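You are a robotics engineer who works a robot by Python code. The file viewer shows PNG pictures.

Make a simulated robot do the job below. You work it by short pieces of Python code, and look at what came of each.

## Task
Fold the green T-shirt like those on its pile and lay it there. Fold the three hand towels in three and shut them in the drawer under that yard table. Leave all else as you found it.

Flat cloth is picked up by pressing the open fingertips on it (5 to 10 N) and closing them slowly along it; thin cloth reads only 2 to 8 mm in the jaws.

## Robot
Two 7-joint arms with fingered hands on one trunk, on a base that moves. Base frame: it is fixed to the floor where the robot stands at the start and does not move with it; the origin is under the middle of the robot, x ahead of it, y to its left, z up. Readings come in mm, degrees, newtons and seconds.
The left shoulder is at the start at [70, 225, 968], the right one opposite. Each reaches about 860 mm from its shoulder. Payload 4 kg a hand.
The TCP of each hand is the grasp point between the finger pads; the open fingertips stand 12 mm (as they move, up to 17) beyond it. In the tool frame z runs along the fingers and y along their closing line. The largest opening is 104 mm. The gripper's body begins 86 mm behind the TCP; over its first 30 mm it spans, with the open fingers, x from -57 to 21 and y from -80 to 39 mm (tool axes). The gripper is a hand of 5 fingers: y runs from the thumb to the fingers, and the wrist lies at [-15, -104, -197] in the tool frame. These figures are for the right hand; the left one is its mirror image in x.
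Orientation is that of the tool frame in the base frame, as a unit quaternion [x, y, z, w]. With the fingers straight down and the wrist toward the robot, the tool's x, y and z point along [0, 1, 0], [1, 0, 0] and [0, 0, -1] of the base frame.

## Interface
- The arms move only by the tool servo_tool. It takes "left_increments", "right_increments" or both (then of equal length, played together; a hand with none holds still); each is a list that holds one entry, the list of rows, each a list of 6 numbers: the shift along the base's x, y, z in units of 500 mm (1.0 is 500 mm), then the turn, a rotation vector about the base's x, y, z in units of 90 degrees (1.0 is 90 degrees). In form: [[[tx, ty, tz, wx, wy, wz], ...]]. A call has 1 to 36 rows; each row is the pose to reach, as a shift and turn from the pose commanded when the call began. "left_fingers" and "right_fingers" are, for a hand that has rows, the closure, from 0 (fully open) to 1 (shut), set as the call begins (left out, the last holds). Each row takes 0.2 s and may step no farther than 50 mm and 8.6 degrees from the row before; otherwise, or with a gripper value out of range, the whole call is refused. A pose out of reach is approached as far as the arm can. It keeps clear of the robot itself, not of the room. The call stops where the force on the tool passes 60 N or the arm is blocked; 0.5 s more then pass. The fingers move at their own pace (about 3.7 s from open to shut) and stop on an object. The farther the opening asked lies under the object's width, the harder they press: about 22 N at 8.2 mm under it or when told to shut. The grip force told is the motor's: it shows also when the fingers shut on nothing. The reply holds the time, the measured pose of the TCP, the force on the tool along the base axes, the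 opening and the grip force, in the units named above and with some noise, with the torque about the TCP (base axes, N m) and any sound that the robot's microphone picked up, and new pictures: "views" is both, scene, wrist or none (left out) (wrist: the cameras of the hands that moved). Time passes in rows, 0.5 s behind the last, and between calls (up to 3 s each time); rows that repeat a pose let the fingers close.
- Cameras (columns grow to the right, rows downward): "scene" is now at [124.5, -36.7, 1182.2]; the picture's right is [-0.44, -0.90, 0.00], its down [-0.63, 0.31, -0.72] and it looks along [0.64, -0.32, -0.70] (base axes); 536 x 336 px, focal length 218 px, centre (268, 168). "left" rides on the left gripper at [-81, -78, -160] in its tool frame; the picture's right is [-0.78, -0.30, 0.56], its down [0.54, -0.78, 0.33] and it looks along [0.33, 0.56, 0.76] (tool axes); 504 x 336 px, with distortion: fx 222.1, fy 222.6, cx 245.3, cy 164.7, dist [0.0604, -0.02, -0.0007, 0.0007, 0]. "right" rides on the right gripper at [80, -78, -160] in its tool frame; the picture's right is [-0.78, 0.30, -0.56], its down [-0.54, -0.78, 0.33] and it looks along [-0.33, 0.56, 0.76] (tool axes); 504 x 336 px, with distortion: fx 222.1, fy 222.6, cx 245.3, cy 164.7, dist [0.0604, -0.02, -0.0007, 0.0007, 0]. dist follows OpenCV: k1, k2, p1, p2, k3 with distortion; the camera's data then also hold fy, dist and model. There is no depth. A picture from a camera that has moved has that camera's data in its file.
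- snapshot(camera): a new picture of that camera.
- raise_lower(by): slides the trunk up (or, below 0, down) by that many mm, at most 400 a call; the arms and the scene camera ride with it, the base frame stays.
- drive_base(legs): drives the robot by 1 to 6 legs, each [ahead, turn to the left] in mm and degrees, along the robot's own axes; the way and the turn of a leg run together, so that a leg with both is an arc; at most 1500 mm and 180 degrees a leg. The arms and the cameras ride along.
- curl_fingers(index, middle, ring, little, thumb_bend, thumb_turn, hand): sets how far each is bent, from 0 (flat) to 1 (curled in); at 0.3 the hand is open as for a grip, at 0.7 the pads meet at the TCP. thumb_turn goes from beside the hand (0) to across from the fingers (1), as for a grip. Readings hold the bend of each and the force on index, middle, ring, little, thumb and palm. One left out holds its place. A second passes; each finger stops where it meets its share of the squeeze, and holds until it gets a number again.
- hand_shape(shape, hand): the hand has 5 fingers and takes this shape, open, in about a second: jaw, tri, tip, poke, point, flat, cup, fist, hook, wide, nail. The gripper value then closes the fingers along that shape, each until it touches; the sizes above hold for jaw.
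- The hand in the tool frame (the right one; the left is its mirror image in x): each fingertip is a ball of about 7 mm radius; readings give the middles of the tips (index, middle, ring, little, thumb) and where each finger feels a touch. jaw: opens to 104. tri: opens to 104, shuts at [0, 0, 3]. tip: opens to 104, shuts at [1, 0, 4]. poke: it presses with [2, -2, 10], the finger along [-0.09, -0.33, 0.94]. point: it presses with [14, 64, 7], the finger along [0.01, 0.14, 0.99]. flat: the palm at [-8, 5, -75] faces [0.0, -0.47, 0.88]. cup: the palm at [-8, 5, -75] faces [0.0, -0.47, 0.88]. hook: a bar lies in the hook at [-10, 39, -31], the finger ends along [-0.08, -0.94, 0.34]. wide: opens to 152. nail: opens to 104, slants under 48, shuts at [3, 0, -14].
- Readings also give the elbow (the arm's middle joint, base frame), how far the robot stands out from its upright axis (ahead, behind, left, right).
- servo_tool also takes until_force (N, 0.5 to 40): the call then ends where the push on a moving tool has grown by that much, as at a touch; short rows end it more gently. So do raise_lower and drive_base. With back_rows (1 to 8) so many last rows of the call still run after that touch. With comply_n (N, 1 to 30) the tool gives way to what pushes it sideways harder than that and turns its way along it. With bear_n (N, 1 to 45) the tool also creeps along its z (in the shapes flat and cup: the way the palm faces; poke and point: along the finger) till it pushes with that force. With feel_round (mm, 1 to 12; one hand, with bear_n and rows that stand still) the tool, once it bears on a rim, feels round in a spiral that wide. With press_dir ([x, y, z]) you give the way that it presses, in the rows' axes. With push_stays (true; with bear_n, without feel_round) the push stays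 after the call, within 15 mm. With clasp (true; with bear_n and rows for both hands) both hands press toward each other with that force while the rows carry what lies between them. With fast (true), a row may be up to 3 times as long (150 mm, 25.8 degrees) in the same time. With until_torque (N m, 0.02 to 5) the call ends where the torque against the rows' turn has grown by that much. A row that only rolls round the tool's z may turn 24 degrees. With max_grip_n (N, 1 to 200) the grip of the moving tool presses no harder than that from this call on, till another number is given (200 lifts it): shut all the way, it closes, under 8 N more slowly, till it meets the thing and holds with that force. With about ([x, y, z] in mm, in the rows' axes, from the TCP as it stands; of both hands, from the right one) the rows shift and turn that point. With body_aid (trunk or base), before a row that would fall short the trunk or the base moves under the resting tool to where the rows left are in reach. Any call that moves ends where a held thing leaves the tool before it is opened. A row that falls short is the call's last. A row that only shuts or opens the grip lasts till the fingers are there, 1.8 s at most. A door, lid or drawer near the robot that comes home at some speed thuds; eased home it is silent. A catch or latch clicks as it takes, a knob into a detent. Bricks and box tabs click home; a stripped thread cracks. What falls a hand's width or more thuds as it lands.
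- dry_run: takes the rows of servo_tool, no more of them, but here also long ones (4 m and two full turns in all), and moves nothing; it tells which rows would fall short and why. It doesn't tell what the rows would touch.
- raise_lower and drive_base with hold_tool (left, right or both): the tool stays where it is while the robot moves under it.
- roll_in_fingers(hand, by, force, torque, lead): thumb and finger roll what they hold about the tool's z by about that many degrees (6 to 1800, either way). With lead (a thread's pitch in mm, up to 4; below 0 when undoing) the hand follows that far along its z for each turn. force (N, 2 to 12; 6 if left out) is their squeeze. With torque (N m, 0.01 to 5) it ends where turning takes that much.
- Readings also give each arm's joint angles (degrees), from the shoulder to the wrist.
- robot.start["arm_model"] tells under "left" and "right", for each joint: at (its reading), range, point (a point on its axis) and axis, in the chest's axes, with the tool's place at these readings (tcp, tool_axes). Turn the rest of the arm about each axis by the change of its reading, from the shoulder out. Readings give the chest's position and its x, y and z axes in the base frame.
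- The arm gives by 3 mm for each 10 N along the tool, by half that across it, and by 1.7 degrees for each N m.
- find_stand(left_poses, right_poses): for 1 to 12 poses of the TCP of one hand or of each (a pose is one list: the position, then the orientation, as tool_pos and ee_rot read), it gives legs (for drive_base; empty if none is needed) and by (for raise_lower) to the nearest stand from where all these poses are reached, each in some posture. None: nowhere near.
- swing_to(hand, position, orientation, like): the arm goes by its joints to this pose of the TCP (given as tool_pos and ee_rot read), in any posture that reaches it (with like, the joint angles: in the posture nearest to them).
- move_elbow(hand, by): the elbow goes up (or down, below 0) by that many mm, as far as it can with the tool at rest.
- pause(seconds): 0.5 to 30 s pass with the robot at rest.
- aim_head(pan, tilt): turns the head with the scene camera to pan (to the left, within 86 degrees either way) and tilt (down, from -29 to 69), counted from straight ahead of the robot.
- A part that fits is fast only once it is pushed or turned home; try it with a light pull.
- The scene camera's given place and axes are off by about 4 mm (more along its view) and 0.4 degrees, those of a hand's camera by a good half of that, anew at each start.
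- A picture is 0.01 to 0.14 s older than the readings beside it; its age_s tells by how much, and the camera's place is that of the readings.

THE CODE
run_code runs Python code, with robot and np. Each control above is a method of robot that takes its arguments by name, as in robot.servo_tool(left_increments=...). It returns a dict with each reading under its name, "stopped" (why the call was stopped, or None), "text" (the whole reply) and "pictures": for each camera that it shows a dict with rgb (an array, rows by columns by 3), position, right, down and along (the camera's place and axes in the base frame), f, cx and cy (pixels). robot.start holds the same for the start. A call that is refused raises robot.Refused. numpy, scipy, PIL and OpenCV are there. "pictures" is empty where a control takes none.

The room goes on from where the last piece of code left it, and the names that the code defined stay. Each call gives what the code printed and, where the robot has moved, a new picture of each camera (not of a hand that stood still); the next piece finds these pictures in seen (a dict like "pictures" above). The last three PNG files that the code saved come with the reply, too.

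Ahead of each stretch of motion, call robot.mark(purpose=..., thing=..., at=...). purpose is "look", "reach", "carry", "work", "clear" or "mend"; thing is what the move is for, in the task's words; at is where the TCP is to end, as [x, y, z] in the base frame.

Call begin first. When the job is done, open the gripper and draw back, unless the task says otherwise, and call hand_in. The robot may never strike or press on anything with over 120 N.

Request:
begin()

```text
The code runs in /workdir/runs/start0.
time_s: 0.0
left_tool_pos: [596.8, 10.4, 841.9]
left_ee_rot: [0.707, 0.707, 0.0, 0.0]
left_contact_force: [0.0, 0.0, 0.0]
left_torque: [0.0, 0.0, 0.0]
left_finger_gap: 103.5
left_gripper_force: 0.1
left_shape: jaw
left_bend: [0.3, 0.3, 0.3, 0.3, 0.3, 0.97]
left_finger forces: [0.0, 0.1, 0.0, 0.0, 0.0, 0.0]
left_fingertips: [[-6.3, 57.9, 3.0], [11.6, 59.7, 4.5], [28.3, 59.7, -0.3], [43.0, 56.7, -18.6], [0.7, -59.1, 1.8]]
left_joint angles: [91.7, 18.7, -79.7, 92.3, -123.3, 89.2, -109.3]
left_elbow: [389.0, 312.0, 981.0]
right_tool_pos: [453.8, -376.7, 919.0]
right_ee_rot: [0.706, 0.708, -0.001, 0.001]
right_contact_force: [0.0, 0.0, 0.0]
right_torque: [0.0, 0.0, 0.0]
right_finger_gap: 103.8
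right_gripper_force: 0.0
right_shape: jaw
right_bend: [0.3, 0.3, 0.3, 0.3, 0.3, 0.97]
right_finger forces: [0.0, 0.0, 0.0, 0.0, 0.0, 0.0]
right_fingertips: [[6.2, 57.3, 3.3], [-10.6, 60.1, 4.6], [-28.1, 58.8, -0.8], [-42.1, 56.9, -18.1], [0.4, -59.4, 2.0]]
right_joint angles: [48.4, 69.3, -8.4, 119.5, 73.8, -102.8, 31.0]
right_elbow: [172.0, -533.0, 903.0]
trunk travel left (down, up): [-463.0, 477.0]
robot x, y, heading: [0.8, -0.8, 0.1]
stands out: [670.0, 270.0, 380.0, 610.0]
chest position: [0.1, -0.1, 967.9]
chest axes: [[1.0, 0.0, -0.0001], [0.0, 1.0, 0.0001], [0.0001, -0.0001, 1.0]]
head pan, tilt: [-26.2, 44.2]
at 0 s; pictures: scene, right, left
```

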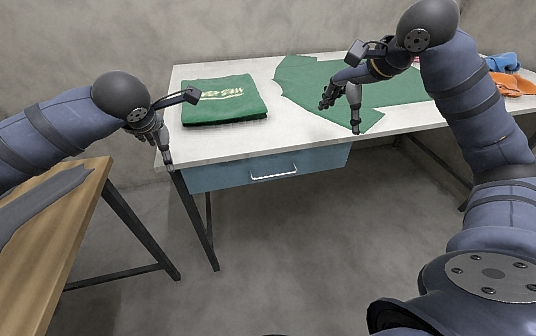

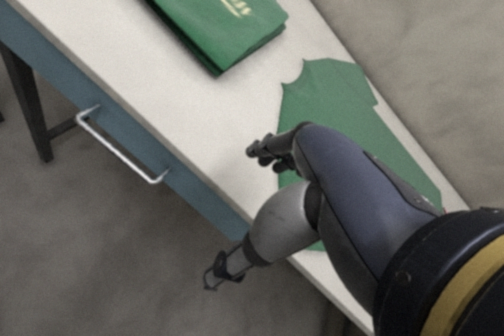

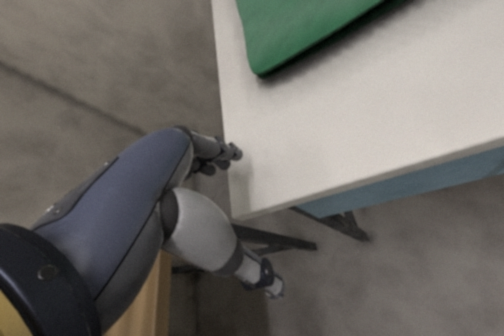

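```python
import numpy as np, cv2
from PIL import Image
print(robot.start.keys())
print(robot.start['arm_model'])
for k,v in robot.start['pictures'].items():
    print(k, {a:b for a,b in v.items() if a!='rgb'})
def save(p,name,s=3):
    im=Image.fromarray(p['rgb'] if isinstance(p,dict) else p)
    im=im.resize((im.width*s,im.height*s),Image.LANCZOS); im.save(name)
save(robot.start['pictures']['scene'],'s0.png')
print([m for m in dir(robot) if not m.startswith('_')])
```

```text
dict_keys(['stopped', 'text', 'time_s', 'left_tool_pos', 'left_ee_rot', 'left_contact_force', 'left_torque', 'left_finger_gap', 'left_gripper_force', 'left_shape', 'left_bend', 'left_finger forces', 'left_fingertips', 'left_joint angles', 'left_elbow', 'right_tool_pos', 'right_ee_rot', 'right_contact_force', 'right_torque', 'right_finger_gap', 'right_gripper_force', 'right_shape', 'right_bend', 'right_finger forces', 'right_fingertips', 'right_joint angles', 'right_elbow', 'trunk travel left (down, up)', 'robot x, y, heading', 'stands out', 'chest position', 'chest axes', 'head pan, tilt', 'pictures', 'arm_model'])
{'left': {'at': [91.66, 18.72, -79.7, 92.27, -123.27, 89.16, -109.32], 'range': [[-66.0, 170.0], [-23.0, 147.0], [-147.0, 147.0], [2.0, 144.0], [-164.0, 164.0], [-115.0, 115.0], [-172.0, 172.0]], 'point': [[69.9, 155.1, 0.0], [69.9, 225.1, 0.0], [163.6, 256.8, 2.8], [388.5, 312.4, 12.9], [434.8, 224.4, 32.1], [492.3, 25.5, 71.4], [525.3, 25.5, 27.5]], 'axis': [[0.0, -1.0, 0.0001], [-0.0291, 0.0001, 0.9996], [-0.9467, -0.321, -0.0275], [0.086, -0.1694, -0.9818], [-0.2728, 0.9438, -0.1867], [0.754, 0.3303, 0.5679], [-0.6015, -0.0003, 0.7988]], 'slides': [False, False, False, False, False, False, False], 'tcp': [596.6, 10.6, -125.8], 'tool_axes': [[0.0002, 1.0, 0.0005], [1.0, -0.0002, -0.0003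], [-0.0003, 0.0005, -1.0]]}, 'right': {'at': [48.36, 69.28, -8.43, 119.48, 73.82, -102.85, 31.01], 'range': [[-66.0, 170.0], [-23.0, 147.0], [-147.0, 147.0], [2.0, 144.0], [-164.0, 164.0], [-115.0, 115.0], [-172.0, 172.0]], 'point': [[69.9, -154.9, 0.0], [69.9, -224.9, 0.1], [96.1, -317.5, -23.2], [172.4, -532.6, -64.5], [237.2, -498.2, 5.2], [349.1, -391.6, 148.5], [382.3, -391.6, 104.6]], 'axis': [[0.0, -1.0, 0.0001], [-0.6643, 0.0, -0.7474], [0.2645, -0.9353, -0.235], [-0.5941, -0.35, 0.7243], [0.5312, 0.5055, 0.6799], [0.4146, -0.855, 0.3117], [0.6023, 0.001, -0.7983]], 'slides': [False, False, False, False, False, False, False], 'tcp': [453.6, -376.5, -48.7], 'tool_axes': [[-0.0039, 1.0, -0.0016], [1.0, 0.0039, 0.0006], [0.0006, -0.0016, -1.0]]}}
scene {'position': array([ 124.5,  -36.7, 1182.2]), 'right': array([-0.4408, -0.8976,  0.    ]), 'down': array([-0.6257,  0.3072, -0.7171]), 'along': array([ 0.6436, -0.316 , -0.697 ]), 'f': 217.6, 'cx': 268.0, 'cy': 168.0, 'age_s': 0.078}
right {'position': array([ 375.6, -296.6, 1077.5]), 'right': array([ 0.2976, -0.7753,  0.5571]), 'down': array([-0.7739, -0.5376, -0.3348]), 'along': array([ 0.5591, -0.3315, -0.76  ]), 'f': 222.1, 'cx': 245.3, 'cy': 164.7, 'fy': 222.6, 'dist': array([ 0.0604, -0.02  , -0.0007,  0.0007,  0.    ]), 'model': 'radial', 'age_s': 0.096}
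left {'position': array([ 519.4,  -69.9, 1001.1]), 'right': array([-0.2953, -0.7745, -0.5595]), 'down': array([-0.7762,  0.5359, -0.3321]), 'along': array([ 0.557 ,  0.3362, -0.7594]), 'f': 222.1, 'cx': 245.3, 'cy': 164.7, 'fy': 222.6, 'dist': array([ 0.0604, -0.02  , -0.0007,  0.0007,  0.    ]), 'model': 'radial', 'age_s': 0.071}
['Refused', 'start']
at 0 s; pictures: s0.png
```

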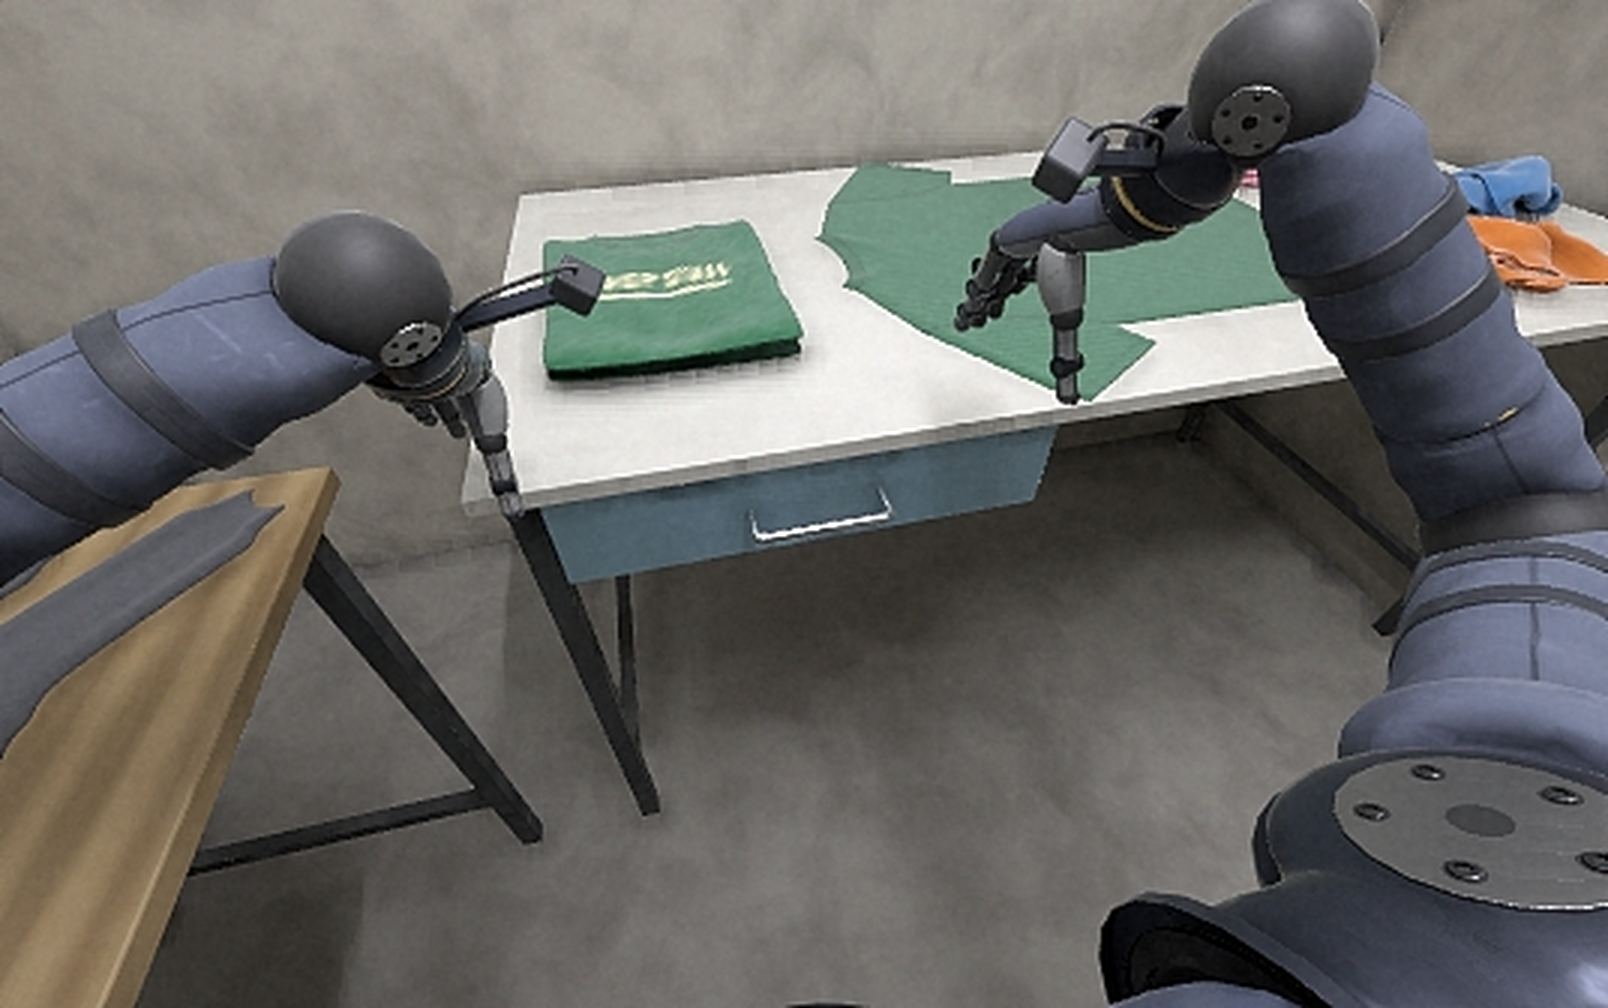

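```python
robot.mark(purpose="look", thing="hand towels and yard table", at=[454,-377,919])
P={}
r=robot.aim_head(pan=-65,tilt=35); P['r1']=r['pictures']['scene']; save(P['r1'],'a.png')
r=robot.aim_head(pan=45,tilt=40); P['l1']=r['pictures']['scene']; save(P['l1'],'b.png')
P['s0']=robot.start['pictures']['scene'];P['R0']=robot.start['pictures']['right'];P['L0']=robot.start['pictures']['left']
print(r['text'])
```

```text
time_s: 3.7
left_tool_pos: [596.8, 10.4, 841.9]
left_ee_rot: [0.707, 0.707, 0.0, 0.0]
left_contact_force: [0.0, 0.1, 0.1]
left_torque: [-0.01, 0.01, -0.02]
left_finger_gap: 103.5
left_gripper_force: 0.1
left_shape: jaw
left_bend: [0.3, 0.3, 0.3, 0.3, 0.3, 0.97]
left_finger forces: [0.0, 0.0, 0.1, 0.0, 0.1, 0.1]
left_fingertips: [[-6.3, 57.9, 3.0], [11.6, 59.7, 4.5], [28.3, 59.7, -0.3], [43.0, 56.7, -18.6], [0.7, -59.1, 1.8]]
left_joint angles: [91.7, 18.7, -79.7, 92.3, -123.3, 89.2, -109.3]
left_elbow: [389.0, 312.0, 981.0]
right_tool_pos: [453.8, -376.7, 919.0]
right_ee_rot: [0.706, 0.708, -0.001, 0.001]
right_contact_force: [0.0, 0.0, 0.0]
right_torque: [-0.01, 0.0, -0.01]
right_finger_gap: 103.8
right_gripper_force: 0.0
right_shape: jaw
right_bend: [0.3, 0.3, 0.3, 0.3, 0.3, 0.97]
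right_finger forces: [0.1, 0.1, 0.1, 0.0, 0.0, 0.0]
right_fingertips: [[6.2, 57.3, 3.3], [-10.6, 60.1, 4.6], [-28.1, 58.8, -0.8], [-42.1, 56.9, -18.1], [0.4, -59.4, 2.0]]
right_joint angles: [48.4, 69.3, -8.4, 119.5, 73.8, -102.8, 31.0]
right_elbow: [172.0, -533.0, 903.0]
trunk travel left (down, up): [-463.0, 477.0]
robot x, y, heading: [0.8, -0.8, 0.1]
stands out: [670.0, 270.0, 380.0, 610.0]
chest position: [0.1, -0.1, 967.9]
chest axes: [[1.0, 0.0, -0.0001], [0.0, 1.0, 0.0001], [0.0001, -0.0001, 1.0]]
head pan, tilt: [45.0, 40.0]
at 4 s; pictures: scene, a.png, b.png
```

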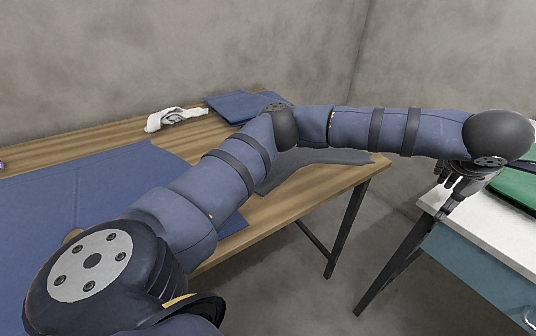

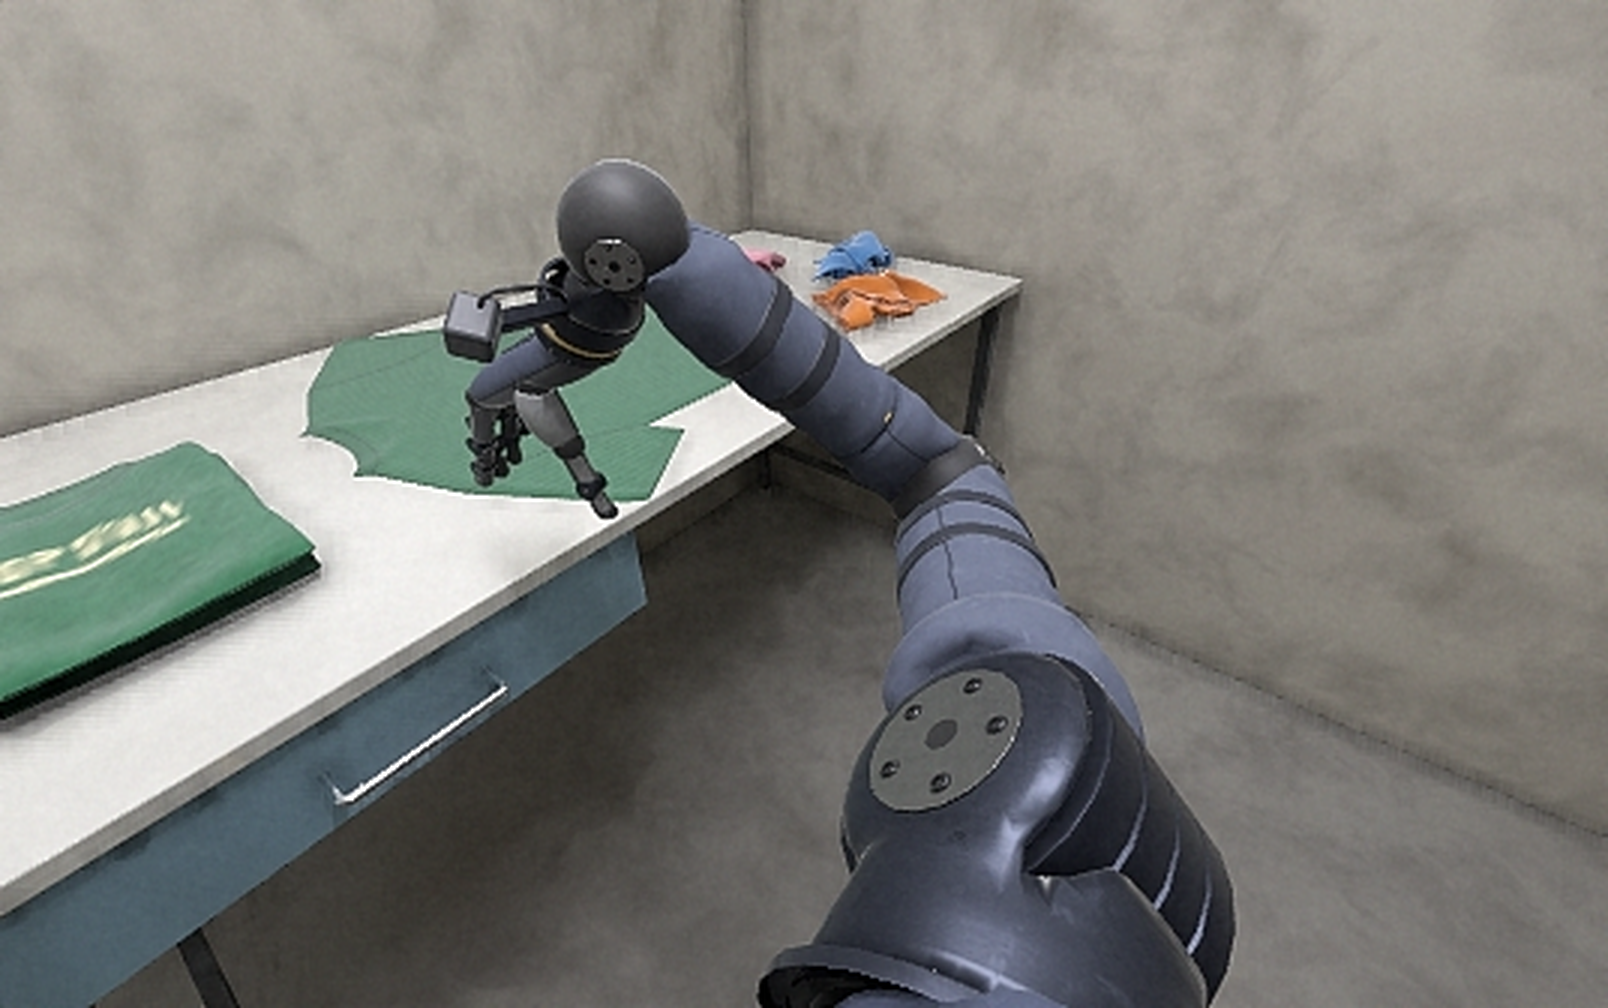

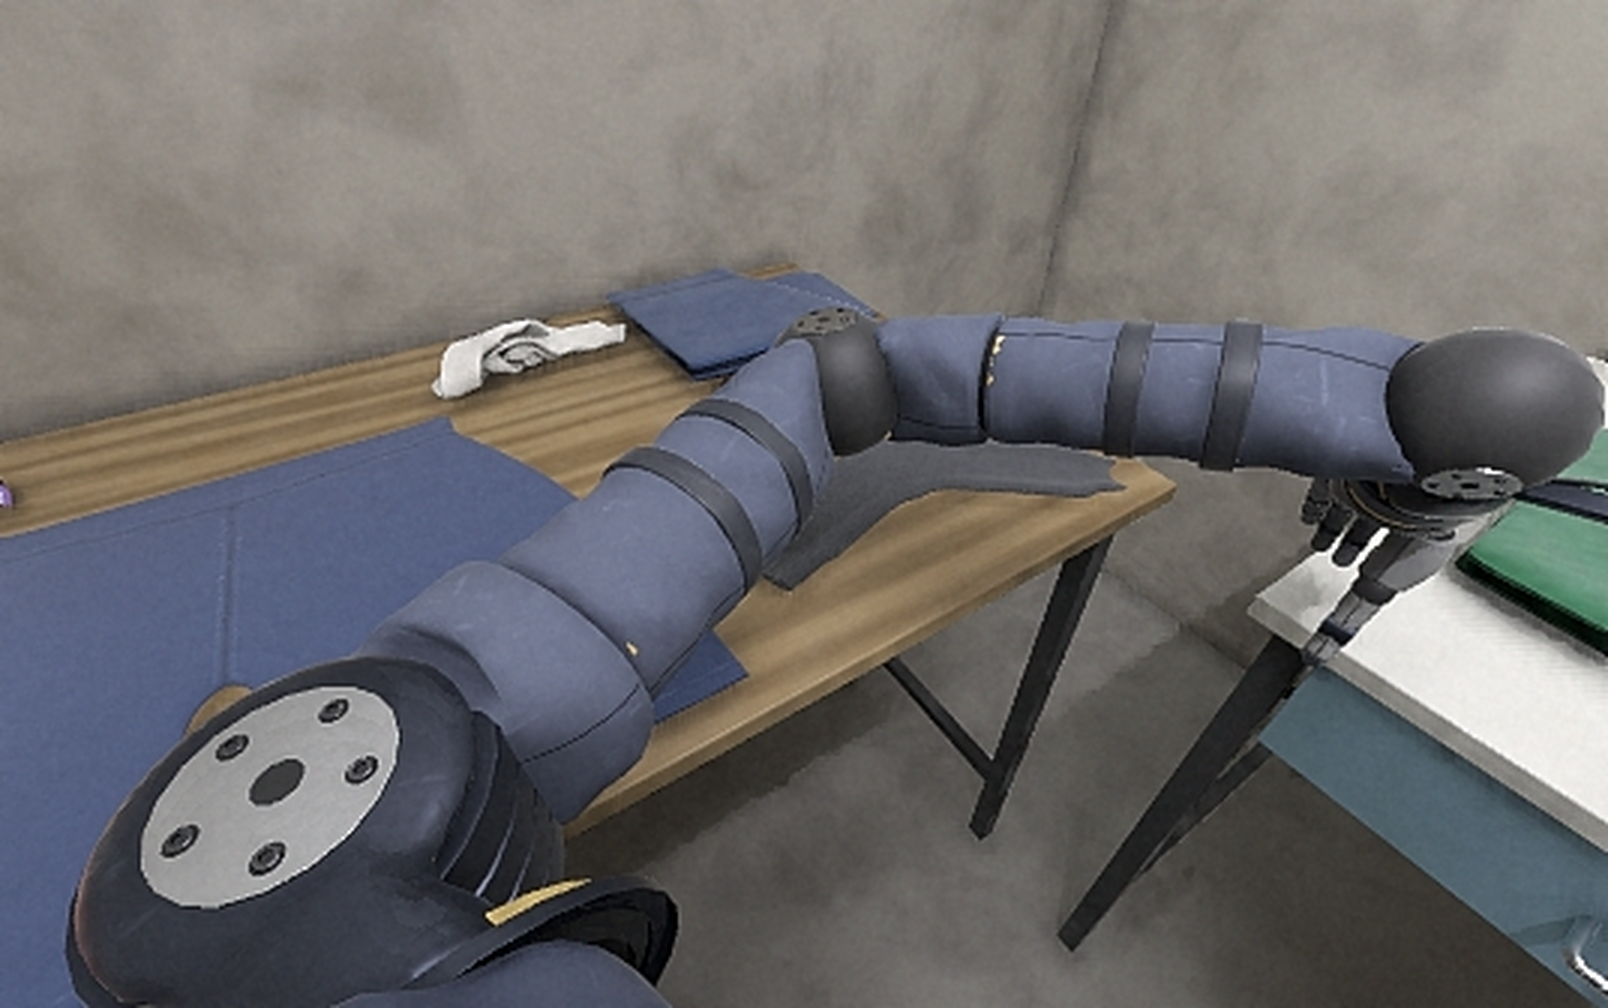

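```python
from scipy.spatial.transform import Rotation as Rot
def ray(p,u,v):
    if 'dist' in p:
        K=np.array([[p['f'],0,p['cx']],[0,p['fy'],p['cy']],[0,0,1]])
        x,y=cv2.undistortPoints(np.array([[[u,v]]],float),K,np.array(p['dist'],float))[0,0]
    else:
        x=(u-p['cx'])/p['f'];y=(v-p['cy'])/p['f']
    d=np.array(p['along'])+x*np.array(p['right'])+y*np.array(p['down'])
    return np.array(p['position'],float),d/np.linalg.norm(d)
def onz(p,u,v,z):
    o,d=ray(p,u,v); return o+d*(z-o[2])/d[2]
def proj(p,X):
    X=np.asarray(X,float)-p['position']
    z=X@p['along'];x=X@p['right']/z;y=X@p['down']/z
    if 'dist' in p:
        k1,k2,p1,p2,k3=p['dist'];r2=x*x+y*y
        bad=r2>2.5
        f=1+k1*r2+k2*r2*r2
        x,y=x*f+2*p1*x*y+p2*(r2+2*x*x), y*f+p1*(r2+2*y*y)+2*p2*x*y
        x=np.where(bad,1e3,x)
        u=x*p['f']+p['cx'];v=y*p['fy']+p['cy']
    else:
        u=x*p['f']+p['cx'];v=y*p['f']+p['cy']
    u=np.where(z>0,u,-1e4)
    return np.stack([u,v],-1)
def tri(obs):
    A=np.zeros((3,3));b=np.zeros(3)
    for p,u,v in obs:
        o,d=ray(p,u,v);M=np.eye(3)-np.outer(d,d);A+=M;b+=M@o
    X=np.linalg.solve(A,b)
    return X.round(1),[ (proj(p,X)-[u,v]).round(1).tolist() for p,u,v in obs]
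save(P['R0'],'a.png');save(P['L0'],'b.png')
print(tri([(P['s0'],463/3,500/3),(P['L0'],231,218),(P['l1'],1252/3,600/3)]))
print(tri([(P['s0'],848/3,287/3),(P['R0'],282,84),(P['r1'],356/3,475/3)]))
print(tri([(P['s0'],818/3,238/3),(P['R0'],303,59),(P['r1'],301/3,435/3)]))
```

```text
(array([614.7,  53.6, 796.6]), [[-2.7, 0.4], [5.9, 0.4], [1.4, -1.0]])
(array([ 791.9, -423.4,  813.2]), [[-0.4, -0.8], [-1.4, 2.5], [-0.6, -0.6]])
(array([ 924.3, -450.5,  819.2]), [[-0.1, -0.3], [-1.1, 1.4], [-0.5, -0.7]])
at 4 s; pictures: a.png, b.png
```

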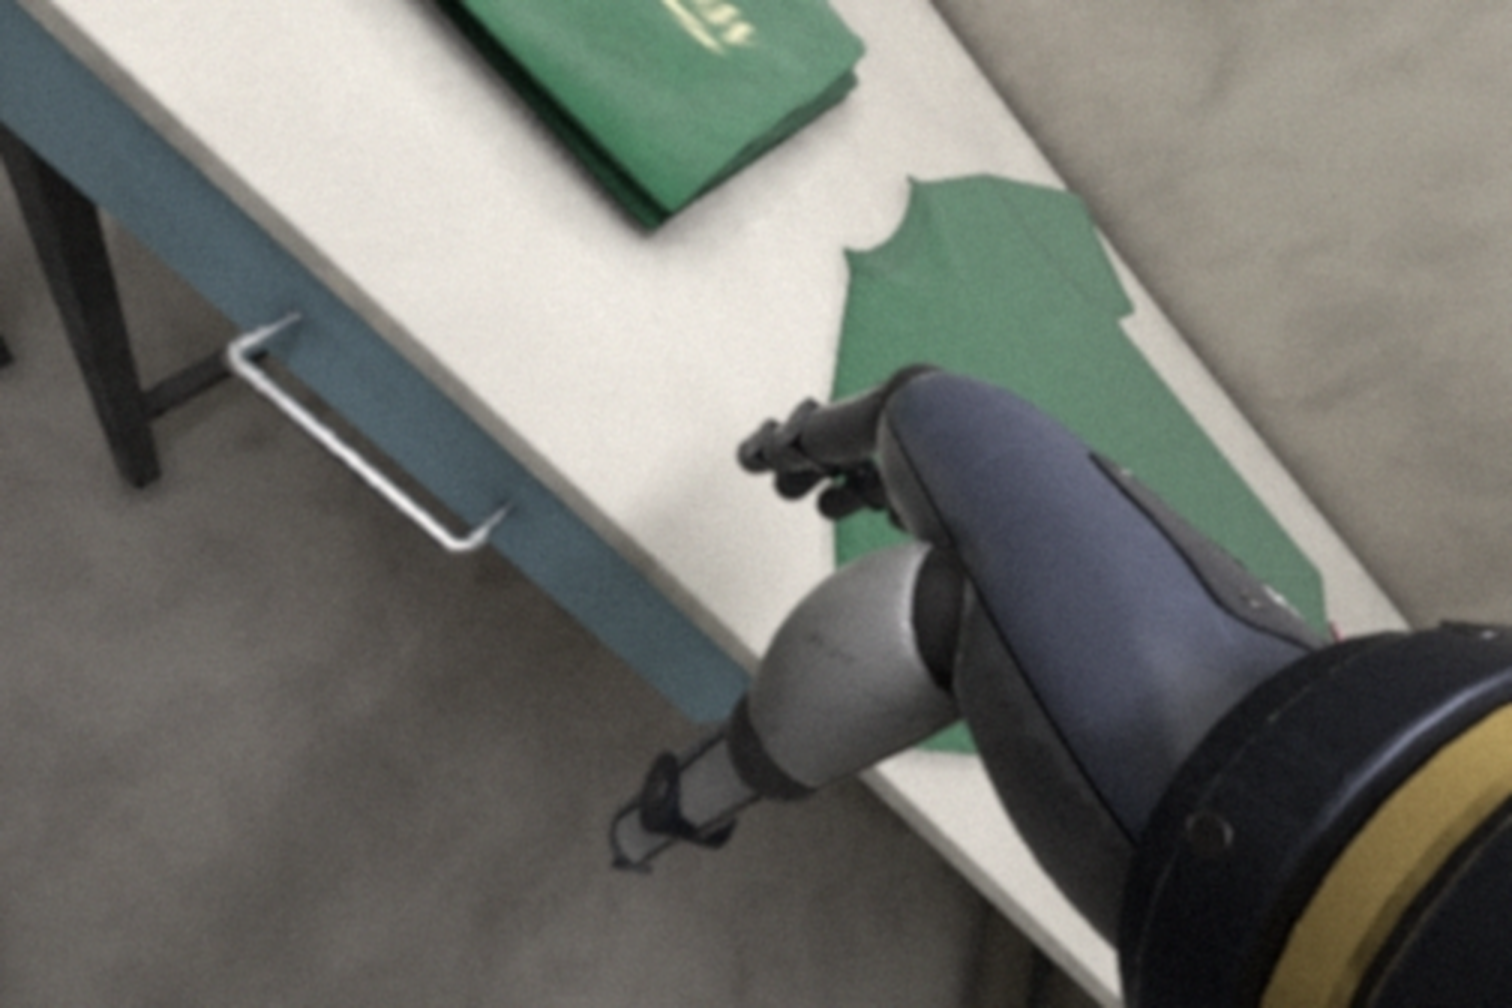

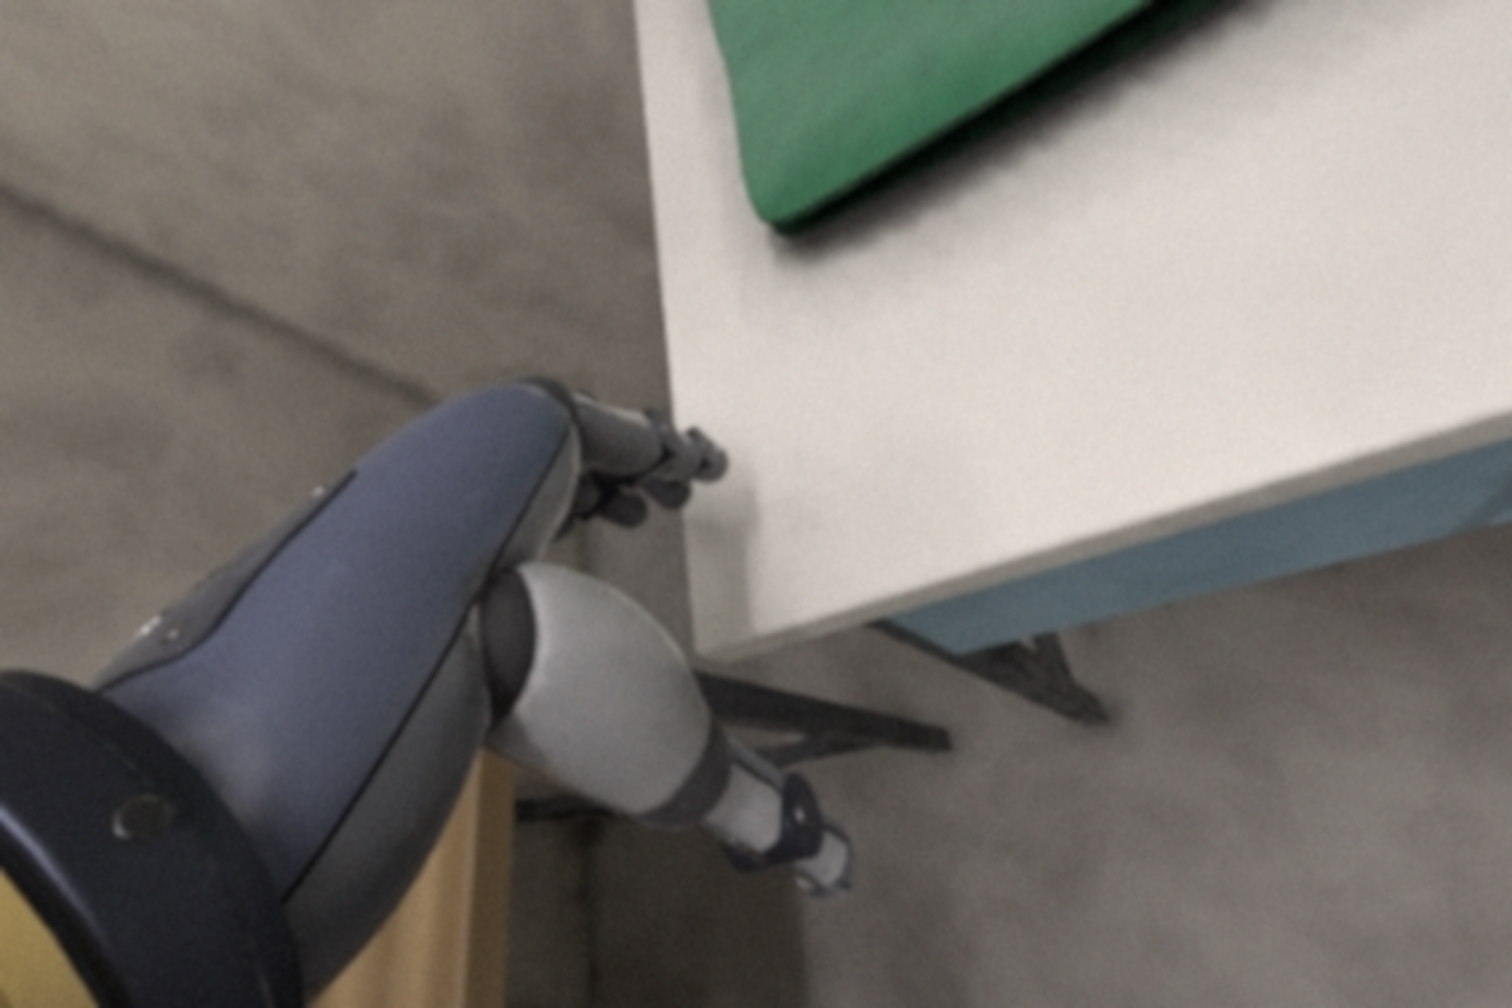

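```python
def ortho(p,z,xr,yr,res=2.0,T=None):
    # image: up = +x, right = -y
    xs=np.arange(xr[1],xr[0],-res); ys=np.arange(yr[1],yr[0],-res)
    X,Y=np.meshgrid(xs,ys,indexing='ij')
    pts=np.stack([X,Y,np.full_like(X,z)],-1)
    if T is not None: pts=T(pts)
    uv=proj(p,pts).astype(np.float32)
    return cv2.remap(p['rgb'],uv[...,0]-0.0,uv[...,1]-0.0,cv2.INTER_CUBIC,borderValue=(0,0,0))
def grid(im,xr,yr,res,step=100):
    im=im.copy()
    for x in np.arange(np.ceil(xr[0]/step)*step,xr[1]+1,step):
        r=int(round((xr[1]-x)/res)); ov=im.copy(); cv2.line(ov,(0,r),(im.shape[1],r),(255,255,0),1); im=cv2.addWeighted(ov,0.35,im,0.65,0); cv2.putText(im,str(int(x)),(2,r-2),0,0.4,(255,0,0),1)
    for y in np.arange(np.ceil(yr[0]/step)*step,yr[1]+1,step):
        c=int(round((yr[1]-y)/res)); ov=im.copy(); cv2.line(ov,(c,0),(c,im.shape[0]),(255,255,0),1); im=cv2.addWeighted(ov,0.35,im,0.65,0); cv2.putText(im,str(int(y)),(c+2,12),0,0.4,(255,0,0),1)
    return im
xr=(-200,1300);yr=(-2000,400)
Image.fromarray(grid(ortho(P['s0'],800,xr,yr,1.5),xr,yr,1.5)).save('a.png')
Image.fromarray(grid(ortho(P['r1'],800,xr,yr,1.5),xr,yr,1.5)).save('b.png')
xr=(400,1200);yr=(-900,200)
ims=[]
for z in (780,790,800,810):
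    a=ortho(P['s0'],z,xr,yr,1.5).astype(float).mean(2);b=ortho(P['R0'],z,xr,yr,1.5).astype(float).mean(2);c=ortho(P['L0'],z,xr,yr,1.5).astype(float).mean(2)
    ims.append(np.stack([a,b,c],-1).astype(np.uint8))
Image.fromarray(np.vstack([np.hstack(ims[:2]),np.hstack(ims[2:])])).save('c.png')
```

```text
at 4 s; pictures: a.png, b.png, c.png
```

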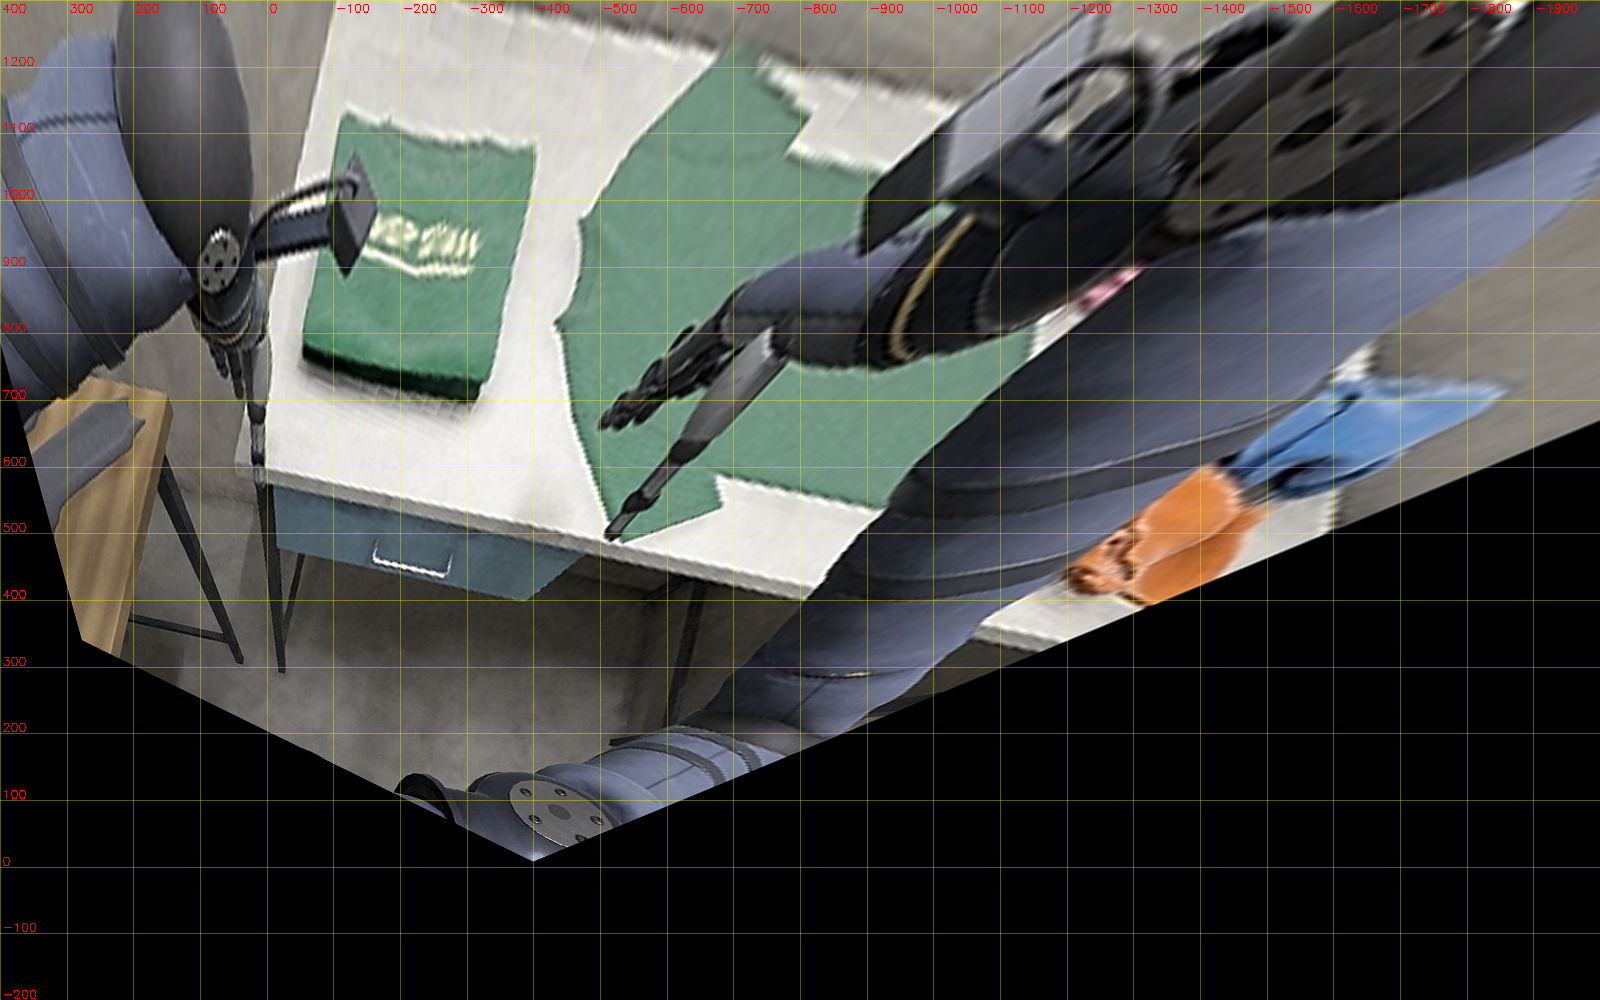

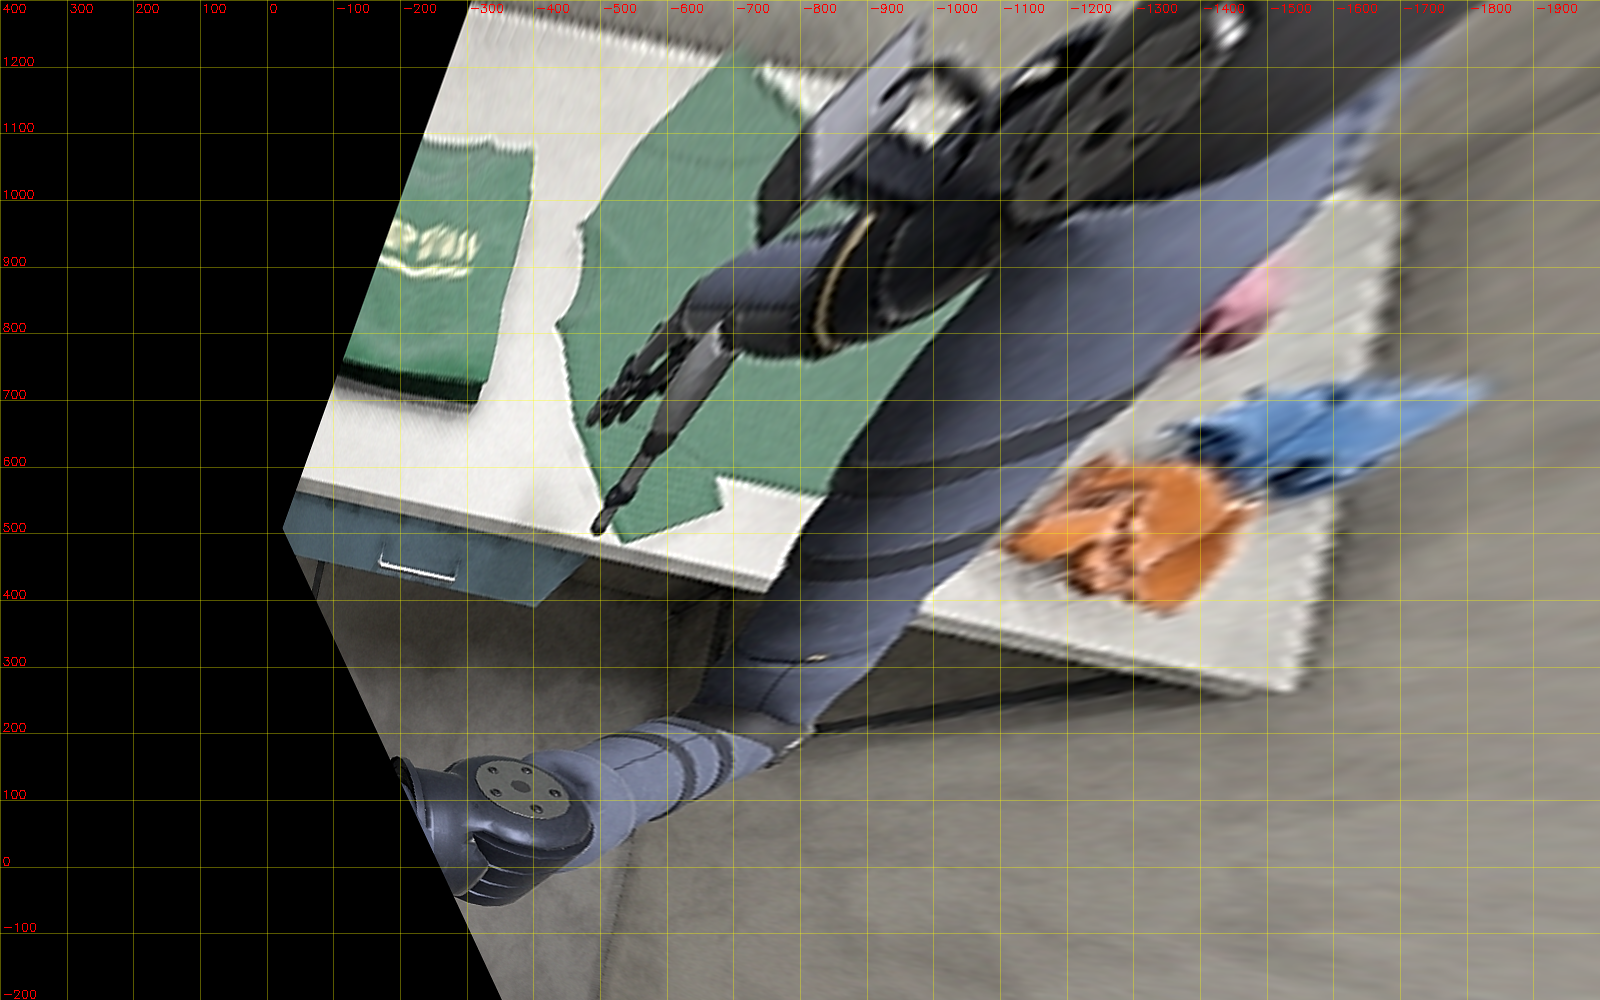

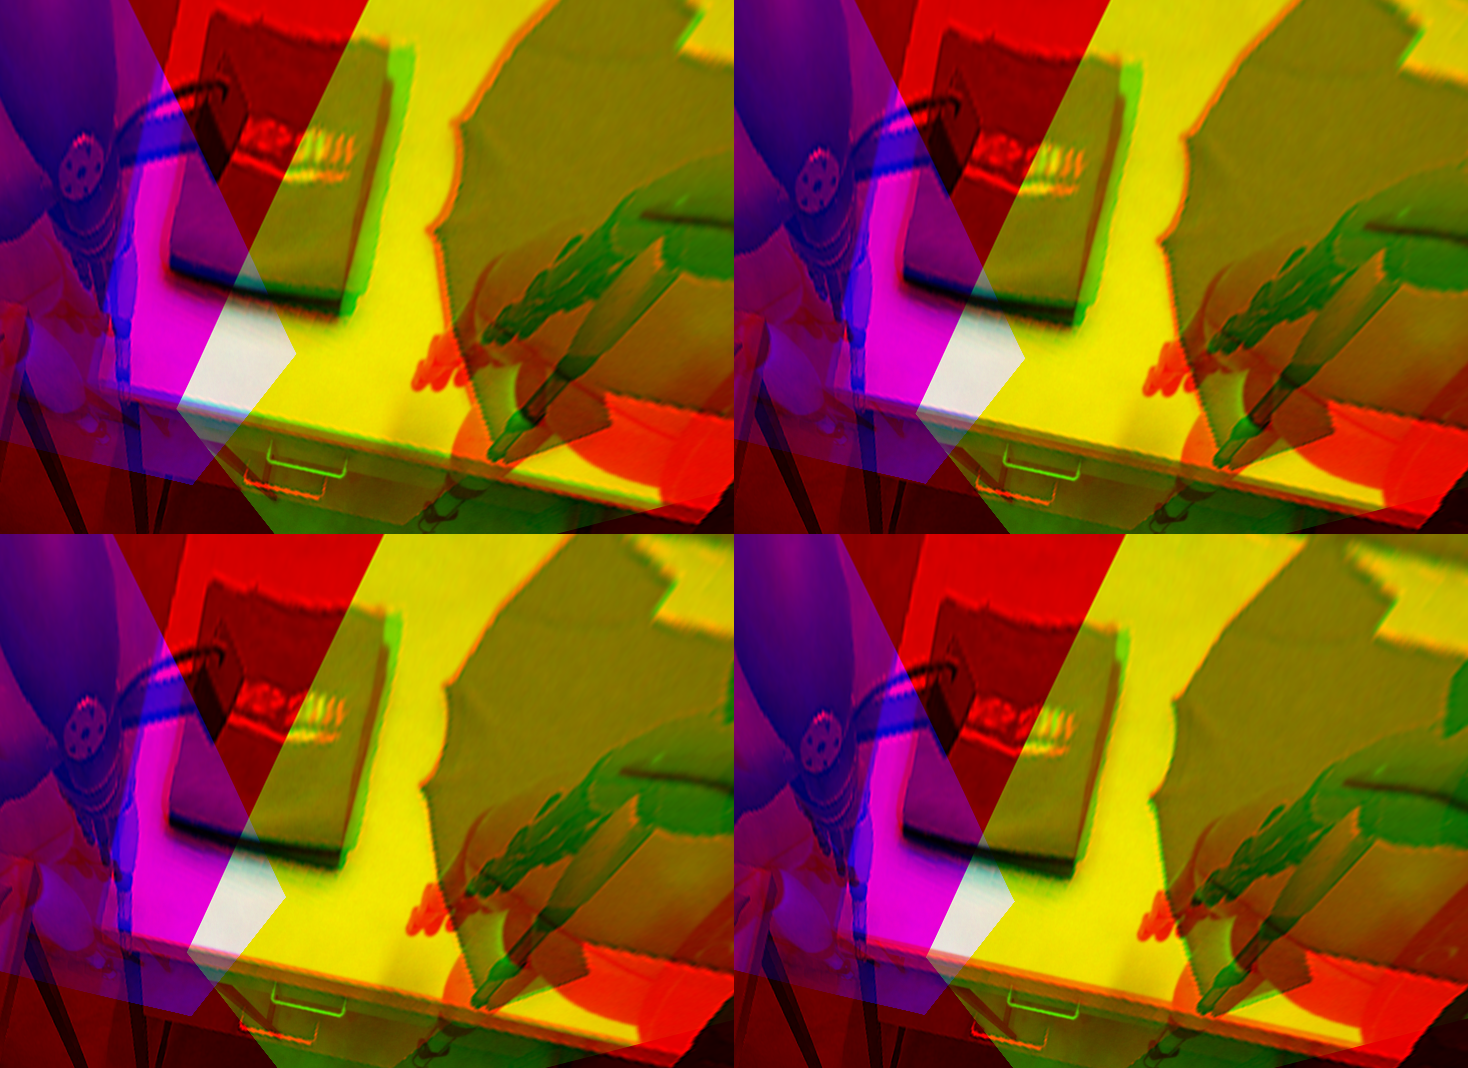

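```python
robot.mark(purpose="look", thing="green T-shirt and its pile", at=[597,10,1142])
r=robot.raise_lower(by=300)
r=robot.aim_head(pan=-25,tilt=45); P['s1']=r['pictures']['scene']; save(P['s1'],'a.png')
P['R1']=robot.snapshot(camera='right')['pictures']['right'];P['L1']=robot.snapshot(camera='left')['pictures']['left']
save(P['L1'],'b.png');save(P['R1'],'c.png')
print(r['text'])
```

```text
time_s: 10.0
left_tool_pos: [597.0, 10.4, 1141.8]
left_ee_rot: [0.707, 0.707, 0.0, 0.0]
left_contact_force: [0.5, 0.5, 1.7]
left_torque: [-0.13, 0.13, -0.34]
left_finger_gap: 103.5
left_gripper_force: 0.1
left_shape: jaw
left_bend: [0.3, 0.3, 0.3, 0.3, 0.3, 0.97]
left_finger forces: [0.1, 0.0, 0.0, 0.0, 0.0, 0.1]
left_fingertips: [[-6.3, 57.9, 3.0], [11.6, 59.7, 4.5], [28.3, 59.7, -0.3], [43.0, 56.7, -18.6], [0.7, -59.1, 1.8]]
left_joint angles: [91.6, 18.7, -79.7, 92.3, -123.3, 89.1, -109.3]
left_elbow: [389.0, 312.0, 1281.0]
right_tool_pos: [453.7, -376.7, 1218.8]
right_ee_rot: [0.706, 0.708, -0.001, 0.001]
right_contact_force: [0.1, 0.0, 0.2]
right_torque: [-0.16, 0.07, -0.22]
right_finger_gap: 103.8
right_gripper_force: 0.1
right_shape: jaw
right_bend: [0.3, 0.3, 0.3, 0.3, 0.3, 0.97]
right_finger forces: [0.0, 0.0, 0.1, 0.1, 0.0, 0.0]
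right_fingertips: [[6.2, 57.3, 3.3], [-10.6, 60.1, 4.6], [-28.1, 58.8, -0.8], [-42.1, 56.9, -18.1], [0.4, -59.4, 2.0]]
right_joint angles: [48.0, 69.2, -8.1, 119.6, 73.7, -102.9, 31.0]
right_elbow: [172.0, -532.0, 1203.0]
trunk travel left (down, up): [-763.0, 177.0]
robot x, y, heading: [0.8, -0.8, 0.1]
stands out: [670.0, 270.0, 380.0, 610.0]
chest position: [0.1, -0.1, 1268.3]
chest axes: [[1.0, 0.0, -0.0001], [0.0, 1.0, 0.0001], [0.0001, -0.0001, 1.0]]
head pan, tilt: [-25.0, 45.1]
at 10 s; pictures: scene, right, left, a.png, b.png, c.png
```

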